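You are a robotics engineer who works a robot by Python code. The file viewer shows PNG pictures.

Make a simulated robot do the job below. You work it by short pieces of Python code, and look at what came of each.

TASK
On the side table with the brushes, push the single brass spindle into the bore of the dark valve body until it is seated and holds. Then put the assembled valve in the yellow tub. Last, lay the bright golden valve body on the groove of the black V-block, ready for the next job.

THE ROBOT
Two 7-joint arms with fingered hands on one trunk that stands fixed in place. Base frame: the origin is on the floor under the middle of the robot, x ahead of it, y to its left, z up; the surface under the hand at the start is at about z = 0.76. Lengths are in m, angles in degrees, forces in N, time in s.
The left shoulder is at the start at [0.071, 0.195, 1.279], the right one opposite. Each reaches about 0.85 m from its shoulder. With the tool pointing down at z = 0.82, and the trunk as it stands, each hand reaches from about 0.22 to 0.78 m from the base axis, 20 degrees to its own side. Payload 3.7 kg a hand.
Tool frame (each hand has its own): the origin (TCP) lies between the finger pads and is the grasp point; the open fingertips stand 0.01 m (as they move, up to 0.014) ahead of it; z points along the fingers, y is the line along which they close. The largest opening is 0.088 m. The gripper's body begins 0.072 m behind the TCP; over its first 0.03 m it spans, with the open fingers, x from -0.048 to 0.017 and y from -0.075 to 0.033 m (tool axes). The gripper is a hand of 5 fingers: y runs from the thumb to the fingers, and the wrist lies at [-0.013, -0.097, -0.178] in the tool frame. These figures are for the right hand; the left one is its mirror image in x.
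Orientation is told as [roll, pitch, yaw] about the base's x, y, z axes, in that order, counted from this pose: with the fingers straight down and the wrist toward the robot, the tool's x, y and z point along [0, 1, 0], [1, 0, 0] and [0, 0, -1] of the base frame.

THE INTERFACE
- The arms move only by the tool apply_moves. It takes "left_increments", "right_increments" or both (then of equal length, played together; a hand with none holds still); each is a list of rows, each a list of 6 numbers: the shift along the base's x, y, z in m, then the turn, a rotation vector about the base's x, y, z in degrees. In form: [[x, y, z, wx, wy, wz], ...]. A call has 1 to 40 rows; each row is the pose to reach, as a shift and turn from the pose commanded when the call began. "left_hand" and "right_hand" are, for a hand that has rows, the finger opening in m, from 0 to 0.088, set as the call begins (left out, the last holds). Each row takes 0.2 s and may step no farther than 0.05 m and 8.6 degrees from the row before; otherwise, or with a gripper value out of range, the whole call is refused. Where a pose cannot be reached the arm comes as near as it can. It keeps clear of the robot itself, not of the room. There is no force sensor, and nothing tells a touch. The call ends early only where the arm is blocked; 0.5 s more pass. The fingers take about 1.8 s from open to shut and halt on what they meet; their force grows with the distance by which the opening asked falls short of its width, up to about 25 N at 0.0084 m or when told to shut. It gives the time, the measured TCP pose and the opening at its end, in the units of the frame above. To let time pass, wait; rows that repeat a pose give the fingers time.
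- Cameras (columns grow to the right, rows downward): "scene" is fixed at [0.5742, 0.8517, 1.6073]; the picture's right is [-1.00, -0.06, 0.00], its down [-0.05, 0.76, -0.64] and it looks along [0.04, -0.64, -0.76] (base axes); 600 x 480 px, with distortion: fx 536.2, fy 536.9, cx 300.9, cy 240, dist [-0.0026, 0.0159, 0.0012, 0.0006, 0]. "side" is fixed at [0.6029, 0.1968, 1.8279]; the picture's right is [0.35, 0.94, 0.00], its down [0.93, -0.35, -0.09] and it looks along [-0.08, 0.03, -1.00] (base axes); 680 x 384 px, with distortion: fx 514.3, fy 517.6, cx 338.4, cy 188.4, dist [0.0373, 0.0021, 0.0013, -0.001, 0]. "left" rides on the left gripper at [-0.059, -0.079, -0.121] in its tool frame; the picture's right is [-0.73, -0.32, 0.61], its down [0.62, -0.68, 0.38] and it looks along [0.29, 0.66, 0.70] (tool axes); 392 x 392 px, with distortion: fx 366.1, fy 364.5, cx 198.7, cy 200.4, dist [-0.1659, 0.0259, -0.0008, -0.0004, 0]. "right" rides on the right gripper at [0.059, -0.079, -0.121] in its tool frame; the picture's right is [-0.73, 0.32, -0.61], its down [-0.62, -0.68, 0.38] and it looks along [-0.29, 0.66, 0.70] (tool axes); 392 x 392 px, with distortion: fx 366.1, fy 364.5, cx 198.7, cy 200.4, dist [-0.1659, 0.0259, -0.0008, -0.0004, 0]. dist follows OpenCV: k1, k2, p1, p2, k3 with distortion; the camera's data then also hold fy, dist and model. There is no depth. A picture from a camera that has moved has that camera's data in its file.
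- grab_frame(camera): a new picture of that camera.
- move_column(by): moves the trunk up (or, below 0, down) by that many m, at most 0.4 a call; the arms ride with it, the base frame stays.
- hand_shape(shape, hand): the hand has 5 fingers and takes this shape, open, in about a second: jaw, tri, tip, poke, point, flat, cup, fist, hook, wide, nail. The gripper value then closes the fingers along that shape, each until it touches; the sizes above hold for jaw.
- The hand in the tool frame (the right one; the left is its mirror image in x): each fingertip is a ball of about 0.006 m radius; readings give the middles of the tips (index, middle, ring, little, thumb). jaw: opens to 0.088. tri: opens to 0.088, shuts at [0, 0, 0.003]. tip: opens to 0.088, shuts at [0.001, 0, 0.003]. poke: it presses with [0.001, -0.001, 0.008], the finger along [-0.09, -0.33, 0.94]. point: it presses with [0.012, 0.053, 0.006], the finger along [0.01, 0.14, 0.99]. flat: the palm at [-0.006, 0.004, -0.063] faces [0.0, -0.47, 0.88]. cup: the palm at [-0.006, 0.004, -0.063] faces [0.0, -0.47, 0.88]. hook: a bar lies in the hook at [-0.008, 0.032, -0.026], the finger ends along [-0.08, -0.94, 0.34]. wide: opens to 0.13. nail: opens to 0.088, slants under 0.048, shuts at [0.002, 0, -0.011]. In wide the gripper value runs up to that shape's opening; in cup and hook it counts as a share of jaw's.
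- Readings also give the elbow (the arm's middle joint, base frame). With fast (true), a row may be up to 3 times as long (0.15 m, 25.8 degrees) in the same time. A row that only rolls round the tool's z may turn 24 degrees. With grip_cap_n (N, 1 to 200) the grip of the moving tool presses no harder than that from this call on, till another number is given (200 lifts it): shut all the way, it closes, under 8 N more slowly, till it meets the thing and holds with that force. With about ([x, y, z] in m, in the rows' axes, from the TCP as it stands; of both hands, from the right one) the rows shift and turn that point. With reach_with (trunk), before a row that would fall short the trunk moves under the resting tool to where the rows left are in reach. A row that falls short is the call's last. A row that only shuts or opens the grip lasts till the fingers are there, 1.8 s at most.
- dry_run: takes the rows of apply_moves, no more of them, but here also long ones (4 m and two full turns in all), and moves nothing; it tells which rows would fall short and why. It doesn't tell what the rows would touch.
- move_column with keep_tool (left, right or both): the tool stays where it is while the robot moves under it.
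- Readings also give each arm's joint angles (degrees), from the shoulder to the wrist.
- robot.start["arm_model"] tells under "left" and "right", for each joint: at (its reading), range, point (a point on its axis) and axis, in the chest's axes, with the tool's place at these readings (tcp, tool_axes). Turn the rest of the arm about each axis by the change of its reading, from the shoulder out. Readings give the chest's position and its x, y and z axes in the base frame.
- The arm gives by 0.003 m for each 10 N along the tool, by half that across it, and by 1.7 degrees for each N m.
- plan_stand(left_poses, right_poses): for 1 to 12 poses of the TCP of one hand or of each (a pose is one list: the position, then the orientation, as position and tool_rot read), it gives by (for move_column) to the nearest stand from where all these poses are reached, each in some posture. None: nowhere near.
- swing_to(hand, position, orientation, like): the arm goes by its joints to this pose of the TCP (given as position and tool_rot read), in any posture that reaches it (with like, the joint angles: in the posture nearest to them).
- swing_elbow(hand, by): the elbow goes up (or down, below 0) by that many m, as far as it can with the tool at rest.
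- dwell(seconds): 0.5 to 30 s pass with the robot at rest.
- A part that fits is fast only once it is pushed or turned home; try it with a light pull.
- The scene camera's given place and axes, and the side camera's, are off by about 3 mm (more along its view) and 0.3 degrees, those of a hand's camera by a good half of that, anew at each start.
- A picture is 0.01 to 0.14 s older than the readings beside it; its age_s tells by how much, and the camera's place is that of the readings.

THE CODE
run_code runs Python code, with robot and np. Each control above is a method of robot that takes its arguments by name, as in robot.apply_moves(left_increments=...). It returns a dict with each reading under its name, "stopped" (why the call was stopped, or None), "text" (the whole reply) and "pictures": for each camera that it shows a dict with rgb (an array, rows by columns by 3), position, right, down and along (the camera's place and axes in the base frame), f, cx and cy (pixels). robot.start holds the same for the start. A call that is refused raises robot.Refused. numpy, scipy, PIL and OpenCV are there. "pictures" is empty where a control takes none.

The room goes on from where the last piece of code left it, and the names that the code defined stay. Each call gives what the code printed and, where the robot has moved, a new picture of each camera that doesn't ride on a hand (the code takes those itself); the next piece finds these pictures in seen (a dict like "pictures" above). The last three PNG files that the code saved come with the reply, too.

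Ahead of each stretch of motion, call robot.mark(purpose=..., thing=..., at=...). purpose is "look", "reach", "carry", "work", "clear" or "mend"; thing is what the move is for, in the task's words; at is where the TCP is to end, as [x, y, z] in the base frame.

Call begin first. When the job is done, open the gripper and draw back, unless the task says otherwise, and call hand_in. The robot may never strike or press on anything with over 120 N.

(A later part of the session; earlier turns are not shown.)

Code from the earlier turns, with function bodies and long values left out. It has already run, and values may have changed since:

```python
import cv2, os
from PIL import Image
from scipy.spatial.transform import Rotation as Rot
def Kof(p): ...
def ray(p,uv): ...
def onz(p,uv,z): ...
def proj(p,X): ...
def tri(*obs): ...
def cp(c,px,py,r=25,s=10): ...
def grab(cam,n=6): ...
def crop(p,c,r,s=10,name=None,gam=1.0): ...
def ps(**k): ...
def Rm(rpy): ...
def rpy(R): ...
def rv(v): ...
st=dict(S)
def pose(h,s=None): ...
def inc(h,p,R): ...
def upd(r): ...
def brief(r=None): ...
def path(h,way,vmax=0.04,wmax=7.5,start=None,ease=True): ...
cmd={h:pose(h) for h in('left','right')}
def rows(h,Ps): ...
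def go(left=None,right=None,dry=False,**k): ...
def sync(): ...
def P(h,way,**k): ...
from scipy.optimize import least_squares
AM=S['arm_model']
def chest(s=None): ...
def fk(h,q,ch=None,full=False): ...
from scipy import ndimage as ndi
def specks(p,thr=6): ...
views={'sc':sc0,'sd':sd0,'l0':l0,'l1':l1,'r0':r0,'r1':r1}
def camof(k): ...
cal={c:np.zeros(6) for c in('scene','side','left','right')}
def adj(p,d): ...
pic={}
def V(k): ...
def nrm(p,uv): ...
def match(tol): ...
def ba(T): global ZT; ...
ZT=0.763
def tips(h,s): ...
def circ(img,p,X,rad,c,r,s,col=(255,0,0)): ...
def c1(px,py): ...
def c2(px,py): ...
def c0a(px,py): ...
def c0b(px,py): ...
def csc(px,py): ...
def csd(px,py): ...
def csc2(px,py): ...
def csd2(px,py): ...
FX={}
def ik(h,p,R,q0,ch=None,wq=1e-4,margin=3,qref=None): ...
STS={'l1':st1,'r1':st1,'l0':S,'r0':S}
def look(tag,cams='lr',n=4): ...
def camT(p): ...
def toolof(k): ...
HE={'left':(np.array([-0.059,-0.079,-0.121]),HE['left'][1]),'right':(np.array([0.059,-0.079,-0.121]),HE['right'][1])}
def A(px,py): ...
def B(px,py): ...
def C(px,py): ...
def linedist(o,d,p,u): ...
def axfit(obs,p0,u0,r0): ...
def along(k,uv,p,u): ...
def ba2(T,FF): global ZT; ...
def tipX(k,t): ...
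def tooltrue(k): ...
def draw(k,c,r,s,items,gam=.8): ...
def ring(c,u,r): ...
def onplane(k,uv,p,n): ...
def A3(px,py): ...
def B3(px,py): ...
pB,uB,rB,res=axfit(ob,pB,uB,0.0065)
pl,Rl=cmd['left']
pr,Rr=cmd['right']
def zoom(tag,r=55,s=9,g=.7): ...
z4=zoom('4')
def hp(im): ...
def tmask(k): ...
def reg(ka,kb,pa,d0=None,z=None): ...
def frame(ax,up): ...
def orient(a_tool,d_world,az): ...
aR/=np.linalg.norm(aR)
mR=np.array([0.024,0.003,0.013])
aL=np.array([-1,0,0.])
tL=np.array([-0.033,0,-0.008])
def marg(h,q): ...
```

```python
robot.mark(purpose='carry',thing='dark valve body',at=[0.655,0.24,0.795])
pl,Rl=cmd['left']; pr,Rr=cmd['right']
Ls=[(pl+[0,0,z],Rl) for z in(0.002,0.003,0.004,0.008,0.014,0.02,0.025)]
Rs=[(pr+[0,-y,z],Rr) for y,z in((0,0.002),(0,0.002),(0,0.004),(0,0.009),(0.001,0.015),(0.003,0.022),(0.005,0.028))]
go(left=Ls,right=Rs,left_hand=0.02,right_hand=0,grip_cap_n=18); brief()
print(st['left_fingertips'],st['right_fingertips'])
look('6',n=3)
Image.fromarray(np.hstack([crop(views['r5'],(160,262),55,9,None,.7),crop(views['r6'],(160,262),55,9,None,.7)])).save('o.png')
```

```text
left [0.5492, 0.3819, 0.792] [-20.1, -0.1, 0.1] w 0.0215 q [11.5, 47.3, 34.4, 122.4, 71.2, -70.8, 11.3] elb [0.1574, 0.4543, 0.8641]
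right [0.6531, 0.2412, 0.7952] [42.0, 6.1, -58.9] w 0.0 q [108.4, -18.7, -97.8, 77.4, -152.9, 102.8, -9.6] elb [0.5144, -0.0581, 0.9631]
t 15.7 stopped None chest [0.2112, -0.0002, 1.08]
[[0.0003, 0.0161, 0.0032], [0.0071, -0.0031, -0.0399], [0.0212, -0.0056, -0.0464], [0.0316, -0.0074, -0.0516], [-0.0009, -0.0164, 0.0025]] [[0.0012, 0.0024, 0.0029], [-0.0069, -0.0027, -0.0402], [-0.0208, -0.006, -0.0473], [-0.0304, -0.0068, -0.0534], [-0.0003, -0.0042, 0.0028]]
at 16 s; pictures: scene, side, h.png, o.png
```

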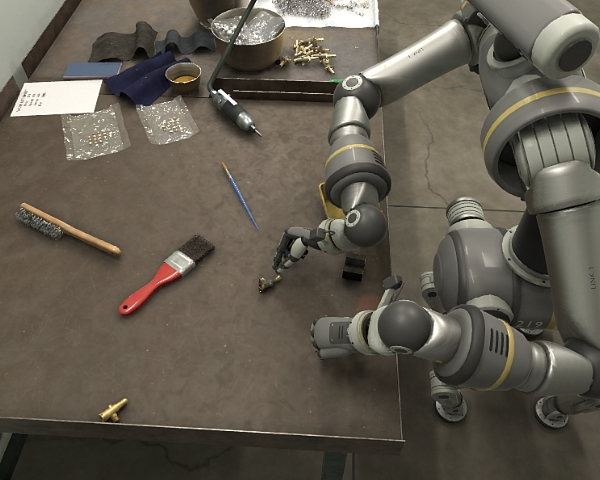

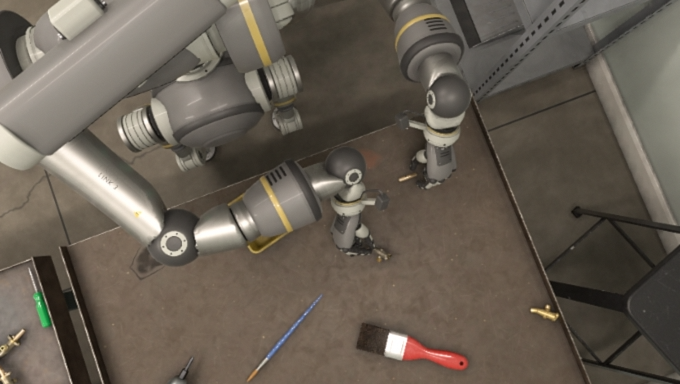

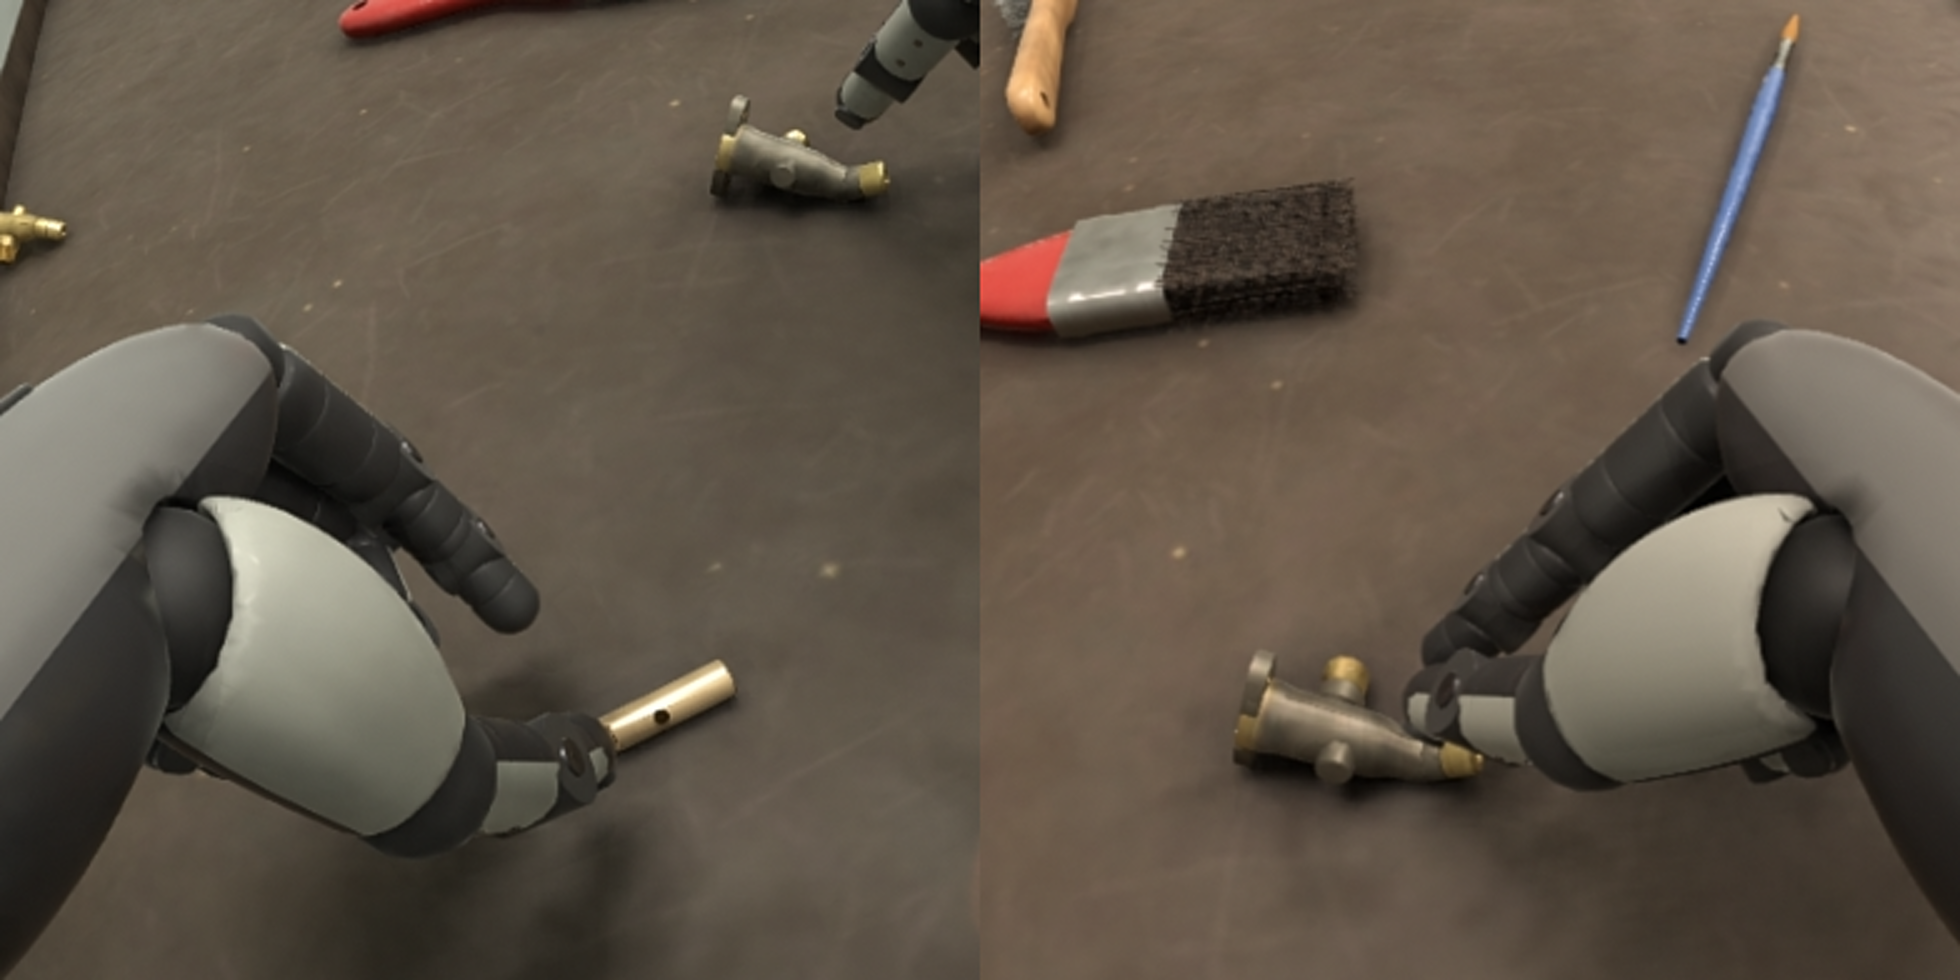

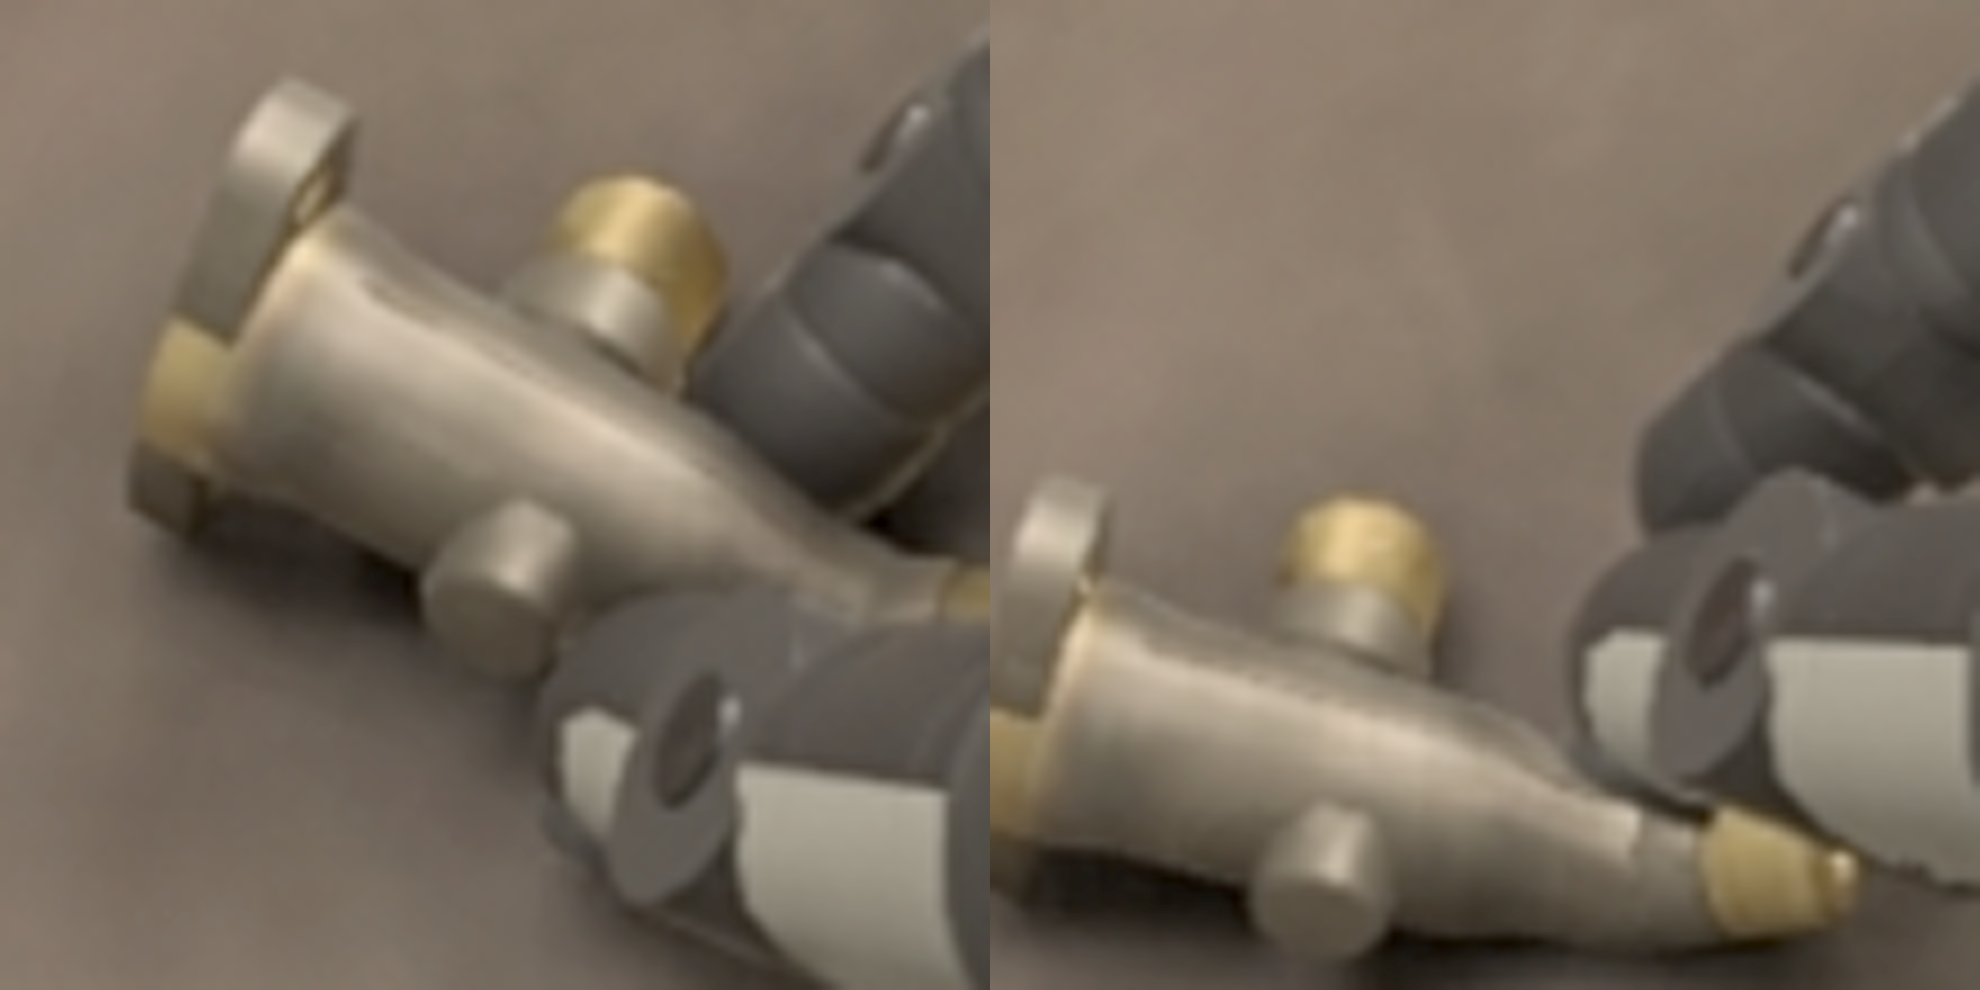

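```python
def rel(pa,pb):
    ca,Ba=camT(pa); cb,Bb=camT(pb); return np.r_[Ba.T@(cb-ca),Rot.from_matrix(Ba.T@Bb).as_rotvec()]
def regv(kb,ka):
    h=camof(kb); pa=V(ka); pb=adj(views[kb],cal[h])
    # compare in the new view
    Ia,Ib=hp(views[ka]['rgb']),hp(views[kb]['rgb']); ma=tmask(ka); yy,xx=np.nonzero(tmask(kb)); yy,xx=yy[::2],xx[::2]
    n=np.c_[nrm(pb,np.c_[xx,yy]),np.ones(len(xx))]
    def XX(d):
        c,Bm=camT(adj(pb,d)); D=n@Bm.T; return c+D*((ZT-c[2])/D[:,2])[:,None],D
    X,D=XX(np.zeros(6)); uv=proj(pa,X); ok=(D[:,2]<-.3)&(X[:,0]>0.46)&(X[:,1]<0.54)&(uv.min(1)>8)&(uv.max(1)<383)&((X-pa['position'])@pa['along']>0.05)
    ok[ok]&=ma[uv[ok,1].astype(int),uv[ok,0].astype(int)]; n=n[ok]; d=np.zeros(6)
    for sg in(2,0.01):
        a=ndi.gaussian_filter(Ib,sg)[yy,xx][ok]; Ias=ndi.spline_filter(ndi.gaussian_filter(Ia,sg))
        def f(d):
            uv=proj(pa,XX(d)[0]); return ndi.map_coordinates(Ias,[uv[:,1],uv[:,0]],order=3,prefilter=False,mode='nearest')-a
        s=least_squares(f,d,x_scale=1e-3,loss='soft_l1',f_scale=0.01); d=s.x
    pic[kb]=d; print(kb,'n',ok.sum(),'corr',np.corrcoef(a,a+s.fun)[0,1].round(2),(d[:3]*1000).round(1),np.degrees(d[3:]).round(2),'tool',tooltrue(kb)[0])
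regv('l6','l2'); regv('r6','r2')
views['sc6']=grab('scene');views['sd6']=grab('side')
Image.fromarray(np.vstack([np.hstack([crop(views['l6'],(320,60),42,11,None,.7),crop(views['r6'],(150,288),56,8,None,.7)[:,:].copy().repeat(1,0)[0:924] if False else cv2.resize(crop(views['r6'],(150,288),56,8,None,.7),(924,924))]),np.hstack([crop(views['sc6'],(270,283),21,22,None,.7),crop(views['sd6'],(378,252),21,22,None,.7)])])).save('o.png')
```

```text
l6 n 35686 corr 0.87 [-2.5 -1.4 -2. ] [-0.17  0.15  0.13] tool [0.5494 0.3836 0.7949]
r6 n 27912 corr 0.85 [-0.3 -0.4  0.1] [-0.11  0.01 -0.01] tool [0.6533 0.2416 0.7952]
at 16 s; pictures: o.png
```

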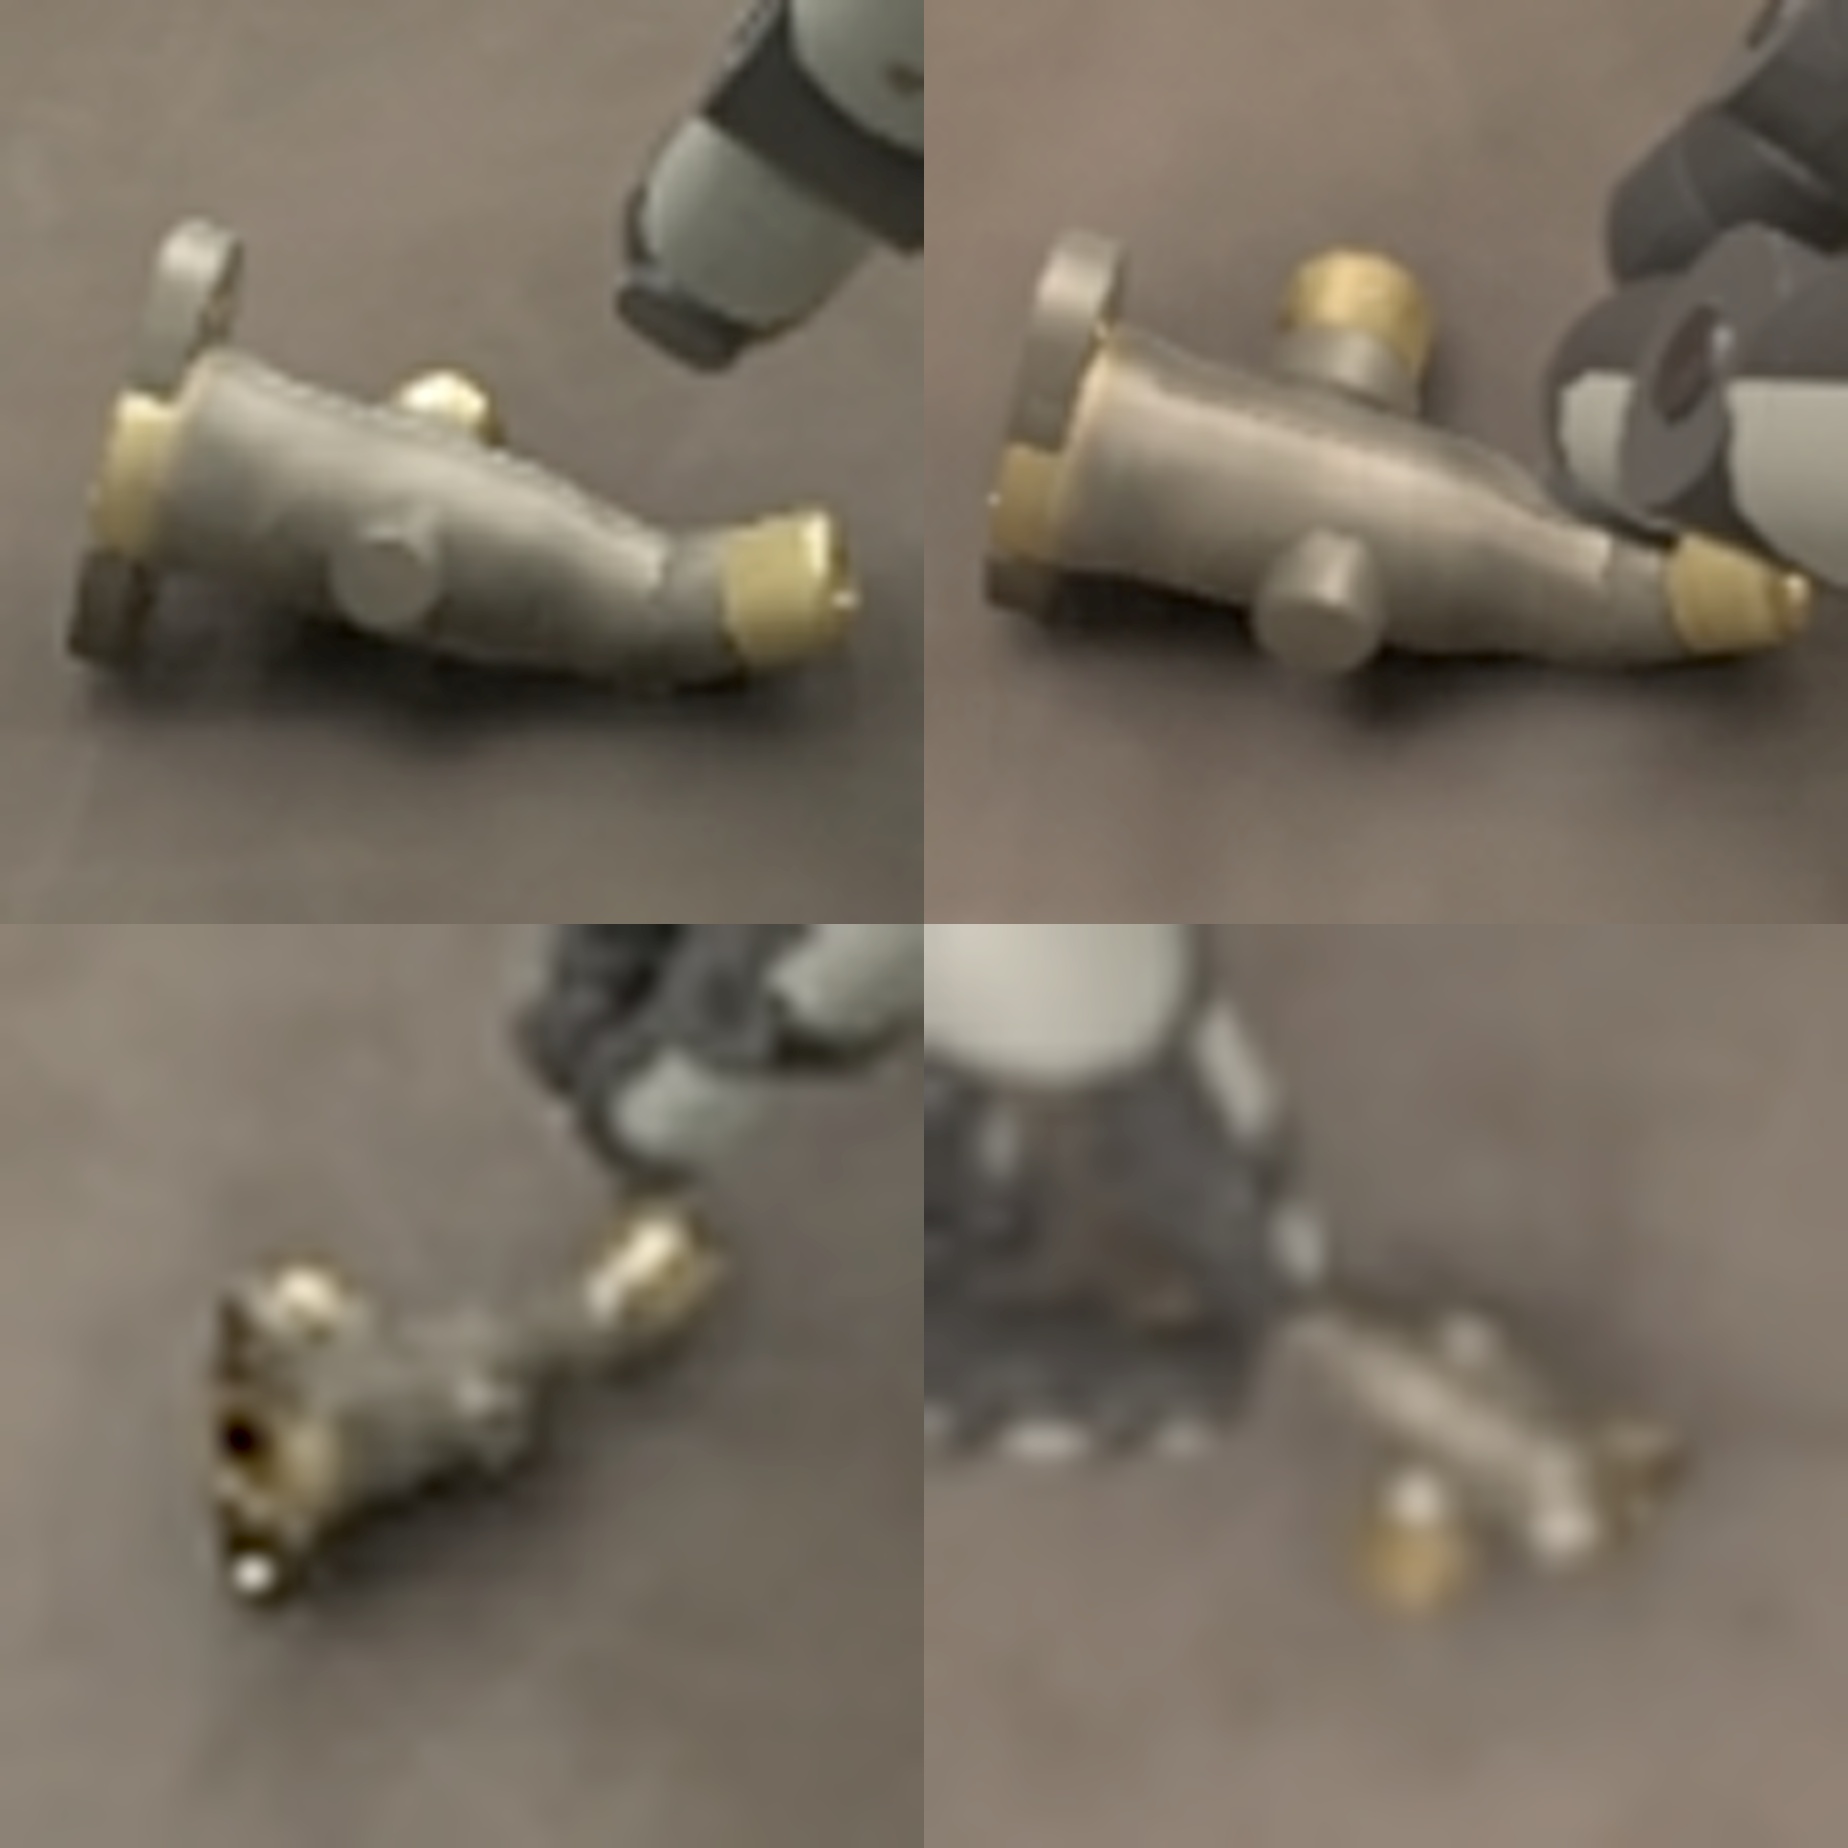

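```python
def L6(px,py): return cp((320,60),px,py,42,11)
def R6(px,py): return cp((150,288),px-924,py,56,8.25)
def S6(px,py): return cp((270,283),px,py-924,21,22)
def D6(px,py): return cp((378,252),px-924,py-924,21,22)
F6={'boss':[('l6',L6(383,580)),('r6',R6(1318,625)),('sc6',S6(497,1432))],
'ear':[('l6',L6(198,250)),('r6',R6(1080,262)),('sd6',D6(1560,1535))],
'port':[('l6',L6(447,418)),('r6',R6(1362,305)),('sc6',S6(305,1310)),('sd6',D6(1412,1568))],
'nozzle_c':[('l6',L6(785,592)),('r6',R6(1730,595)),('sc6',S6(655,1268))],
'mouth':[('l6',L6(128,468)),('r6',R6(1030,440)),('sc6',S6(258,1445))]}
X6={}
for k,v in F6.items():
    X6[k],e=tri(*[(V(a),uv) for a,uv in v]); print(k,X6[k],e,'old z',FX[k][2].round(4))
ob=[('l6',L6(300,383)),('l6',L6(390,410)),('l6',L6(500,452)),('l6',L6(240,595)),('l6',L6(320,622)),('l6',L6(470,660)),
    ('r6',R6(1200,362)),('r6',R6(1270,380)),('r6',R6(1440,422)),('r6',R6(1150,580)),('r6',R6(1240,602)),('r6',R6(1410,645))]
az=np.radians(42); el=np.radians(18)
p6,u6,r6_,res=axfit(ob,X6['mouth'],np.array([np.cos(az)*np.cos(el),np.sin(az)*np.cos(el),np.sin(el)]),0.0065)
print(p6,u6,r6_,res*1000,np.degrees(np.arctan2(u6[1],u6[0])),np.degrees(np.arcsin(u6[2])))
names=['boss','ear','port','nozzle_c']
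def f(x):
    Rz=rv([0,0,x[2]]); return np.concatenate([proj(V(a),Rz@(FX[n]-pB)+pB+[x[0],x[1],0])[0]-uv for n in names for a,uv in F6[n]])
s=least_squares(f,[0,0,20],x_scale=[1e-3,1e-3,1]); print(s.x,np.abs(s.fun).mean(), pB+[s.x[0],s.x[1],0], rv([0,0,s.x[2]])@uB)
def c6(px,py): return (px/2.5-.3,py/2.5-.3)
print(onz(V('l6'),c6(728,677),ZT+.0034),onz(V('l6'),c6(615,733),ZT+.0034))
```

```text
boss [0.6645 0.2663 0.772 ] [0.0004, 0.0004, 0.0002] old z 0.7715
ear [0.6846 0.2652 0.7869] [0.0005, 0.0003, 0.0003] old z 0.7857
port [0.6829 0.2514 0.7676] [0.0007, 0.0007, 0.0001, 0.0014] old z 0.7663
nozzle_c [0.6522 0.2456 0.7675] [0.0001, 0.0005, 0.0005] old z 0.7676
mouth [0.6842 0.2726 0.775 ] [0.0012, 0.0001, 0.0012] old z 0.774
[0.6844 0.2724 0.7749] [0.7171 0.6286 0.301 ] 0.006739683989452084 [ 0.2875  0.2921 -0.2077  0.233   0.3524 -0.2322 -0.1138 -0.1336 -0.1186
 -0.142  -0.159  -0.058 ] 41.23747721492757 17.517174498290697
[ 0.0063  0.0129 15.9894] 0.5302404133213823 [0.6837 0.2714 0.7757] [0.709  0.6052 0.362 ]
[0.5461 0.3514 0.7634] [0.5464 0.3759 0.7634]
at 16 s; pictures: none, as the robot has not moved
```

```python
az=np.radians(40.5); el=np.radians(18.5)
uB=np.array([np.cos(az)*np.cos(el),np.sin(az)*np.cos(el),np.sin(el)]); pB=np.array([0.6842,0.2722,0.7752])
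print({k:round((v-pB)@uB,4) for k,v in X6.items()})
g=pB-uB*0.0072; print(g)
for o in[(35,3,-49),(42,3,-49),(42,0,-49),(42,6,-49),(48,3,-49),(42,3,-45),(35,3,-42)]:
    R=Rm(o); p=g-R@np.array([0,0,0.0026]); q,e=ik('right',p,R,st['right_joint angles'],margin=1.5)
    r=robot.dry_run(right_increments=rows('right',[(p,R)]))
    print(o,q.round(1),round(e,4),{k:(R.T@(v-p)*1000).round(1).tolist() for k,v in X6.items()},(R.T@uB).round(2),r['text'].split('\n')[0])
```

```text
{'boss': np.float64(-0.0189), 'ear': np.float64(-0.0003), 'port': np.float64(-0.0162), 'nozzle_c': np.float64(-0.0419), 'mouth': np.float64(0.0002)}
[0.679  0.2678 0.7729]
(35, 3, -49) [ 101.1  -21.5  -90.    66.1 -162.4   94.9  -32. ] 0.0002 {'boss': [-10.6, -8.3, -3.1], 'ear': [10.2, 4.8, -7.6], 'port': [-9.0, 15.2, 1.8], 'nozzle_c': [-31.6, -0.6, -12.9], 'mouth': [7.0, -0.4, 5.0]} [ 0.96 -0.01  0.28] every row is in reach
(42, 3, -49) [ 108.4  -20.4 -101.4   70.  -155.5   90.8  -17.5] 0.0 {'boss': [-9.8, -8.3, -4.3], 'ear': [11.4, 4.8, -6.3], 'port': [-8.8, 15.2, 0.7], 'nozzle_c': [-29.5, -0.6, -16.6], 'mouth': [6.6, -0.4, 5.8]} [ 0.92 -0.01  0.4 ] every row is in reach
(42, 0, -49) [ 106.6  -21.3 -100.8   68.8 -159.2   92.8  -19.8] 0.0 {'boss': [-9.5, -8.4, -4.7], 'ear': [11.2, 5.5, -6.1], 'port': [-9.4, 14.9, 1.3], 'nozzle_c': [-29.5, -0.9, -16.7], 'mouth': [6.6, -0.3, 5.8]} [0.92 0.01 0.4 ] every row is in reach
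(42, 6, -49) [ 108.   -19.2  -99.9   71.1 -154.8   89.6  -17.1] 0.0 {'boss': [-10.1, -8.3, -4.0], 'ear': [11.6, 4.1, -6.5], 'port': [-8.3, 15.4, 0.1], 'nozzle_c': [-29.5, -0.3, -16.6], 'mouth': [6.6, -0.5, 5.8]} [ 0.92 -0.02  0.4 ] every row is in reach
(48, 3, -49) [ 108.   -19.4 -104.    72.4 -159.9   90.1  -11. ] 0.0 {'boss': [-9.0, -8.3, -5.3], 'ear': [12.3, 4.8, -5.0], 'port': [-8.6, 15.2, -0.2], 'nozzle_c': [-27.3, -0.6, -19.6], 'mouth': [6.2, -0.4, 6.5]} [ 0.87 -0.01  0.49] every row is in reach
(42, 3, -45) [ 109.4  -18.5 -102.2   72.7 -155.4   88.   -18.9] 0.0 {'boss': [-9.4, -9.2, -3.9], 'ear': [11.1, 5.0, -6.6], 'port': [-9.6, 14.6, 0.0], 'nozzle_c': [-29.5, -3.0, -16.4], 'mouth': [6.6, 0.1, 5.8]} [0.92 0.06 0.39] every row is in reach
(35, 3, -42) [ 110.4  -18.9 -100.2   70.7 -150.1   87.3  -27.8] 0.0 {'boss': [-9.7, -9.7, -2.4], 'ear': [9.7, 5.1, -8.0], 'port': [-10.5, 14.1, 0.8], 'nozzle_c': [-31.5, -4.8, -12.5], 'mouth': [7.0, 0.5, 4.9]} [0.96 0.11 0.27] every row is in reach
at 16 s; pictures: scene, side
```

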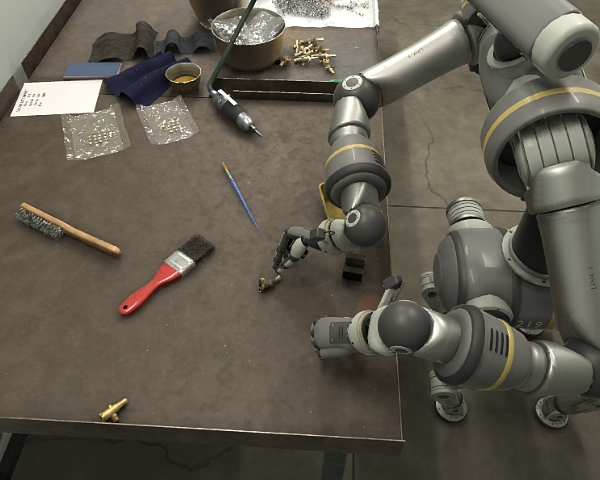

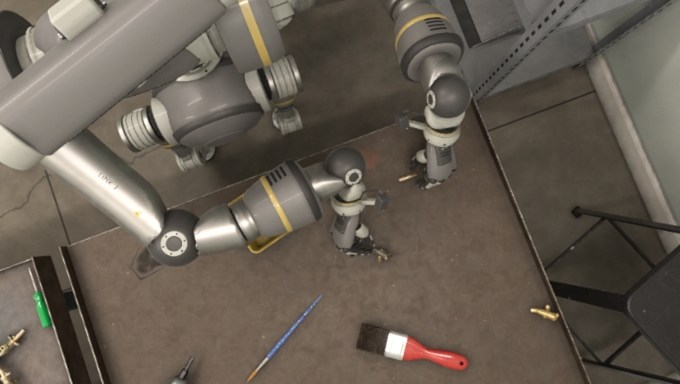

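```python
regv('l5','l3'); regv('r5','r3')
ims=[]
for t,c in(('2',(368,20)),('3',(335,52)),('5',(338,50)),('6',(348,36))):
    p,R=tooltrue('r'+t); T_=np.array(STS['r'+t]['right_fingertips'])@R.T+p
    im=crop(views['l'+t],c,28,16,None,.55).copy()
    circ(im,V('l'+t),T_[4],.006,c,28,16,(0,255,0)); circ(im,V('l'+t),T_[0],.006,c,28,16,(255,0,0)); ims.append(im)
Image.fromarray(np.vstack([np.hstack(ims[:2]),np.hstack(ims[2:])])).save('o.png')
```

```text
l5 n 37673 corr 0.86 [0.8 0.4 1.1] [-0.   -0.19 -0.14] tool [0.551  0.3818 0.77  ]
r5 n 36535 corr 0.91 [-0.8  0.7  1.1] [-0.08 -0.06 -0.06] tool [0.6529 0.2466 0.7694]
at 16 s; pictures: o.png
```

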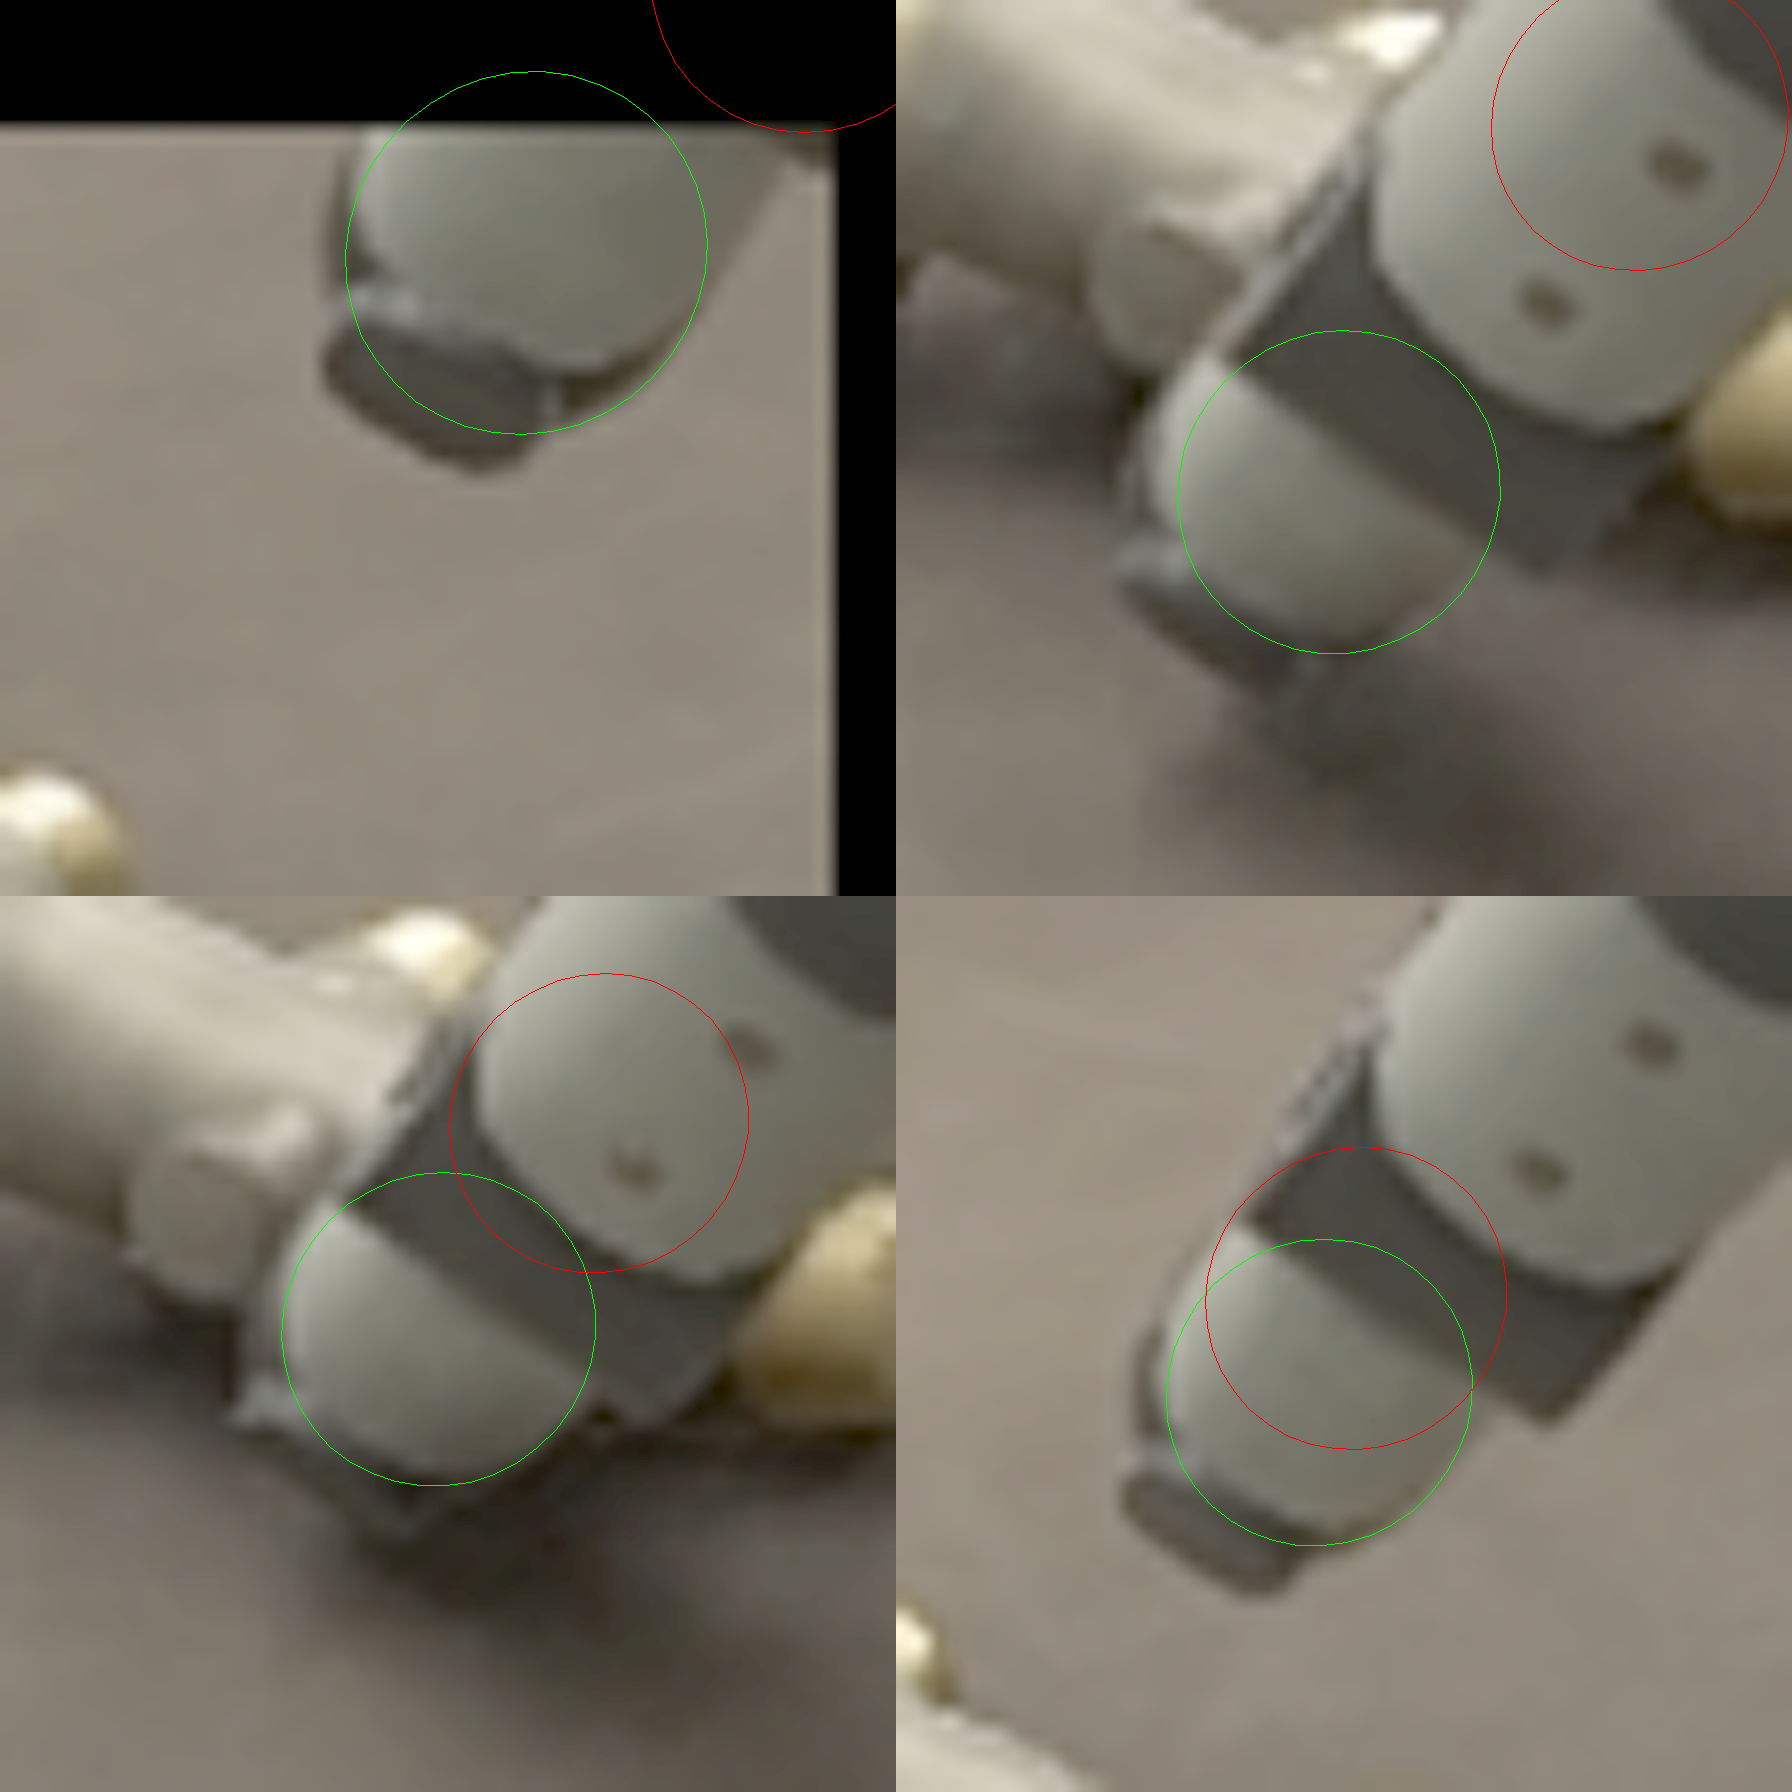

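```python
cmd['right']=(tooltrue('r6')[0],cmd['right'][1])
RB=Rm([39,3,-47]); g=pB-uB*0.0066-[0,0,0.0006]; pb=g-RB@np.array([0,0,0.0026]); print(pb)
robot.mark(purpose='mend',thing='dark valve body',at=[float(x) for x in pb])
p0=cmd['right'][0]
PsR=P('right',[(p0+[0.005,0.005,0.002],Rm([41,5,-56])),(pb+[-0.002,-0.002,0.02],RB)],vmax=0.008,wmax=4,ease=False); PsR+=path('right',[(pb,RB)],start=PsR[-1],vmax=0.007)
go(right=PsR,dry=True)
go(right=PsR,right_hand=0.025); brief(); print(st['right_fingertips'])
look('7',n=3); regv('r7','r6'); regv('l7','l6')
p,R=tooltrue('r7'); print('axis in tool',R.T@(pB-uB*0.0066-p))
Image.fromarray(np.hstack([crop(views['l7'],(300,50),55,9,None,.7),crop(views['r7'],(180,262),55,9,None,.7)])).save('o.png')
```

```text
[0.6783 0.2669 0.7745]
every row is in reach
right fingertips at the last pose, as now bent (base frame): [[0.683, 0.266, 0.773], [0.655, 0.247, 0.802], [0.642, 0.239, 0.799], [0.633, 0.232, 0.798], [0.677, 0.271, 0.773]]
left [0.5492, 0.3819, 0.7917] [-20.1, -0.1, 0.1] w 0.0215 q [11.5, 47.3, 34.2, 122.3, 71.1, -70.8, 11.2] elb [0.1582, 0.4502, 0.8673]
right [0.6795, 0.2664, 0.7765] [38.8, 3.4, -47.0] w 0.0215 q [108.6, -19.8, -99.7, 69.7, -153.7, 89.9, -22.3] elb [0.5126, -0.0571, 0.9687]
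t 17.8 stopped None chest [0.211, -0.0002, 1.0804]
[[0.0002, 0.0173, 0.0051], [-0.0069, -0.0027, -0.0402], [-0.0208, -0.006, -0.0473], [-0.0305, -0.0071, -0.0514], [-0.0001, -0.0194, 0.0026]]
r7 n 27045 corr 0.79 [-0.6 -1.  -1.7] [-0.29  0.21 -0.05] tool [0.6787 0.2665 0.7771]
l7 n 36362 corr 0.87 [-2.5 -1.3 -2. ] [-0.17  0.16  0.13] tool [0.5494 0.3837 0.7945]
axis in tool [-0.0012 -0.0004  0.0042]
at 18 s; pictures: scene, side, h.png, o.png
```

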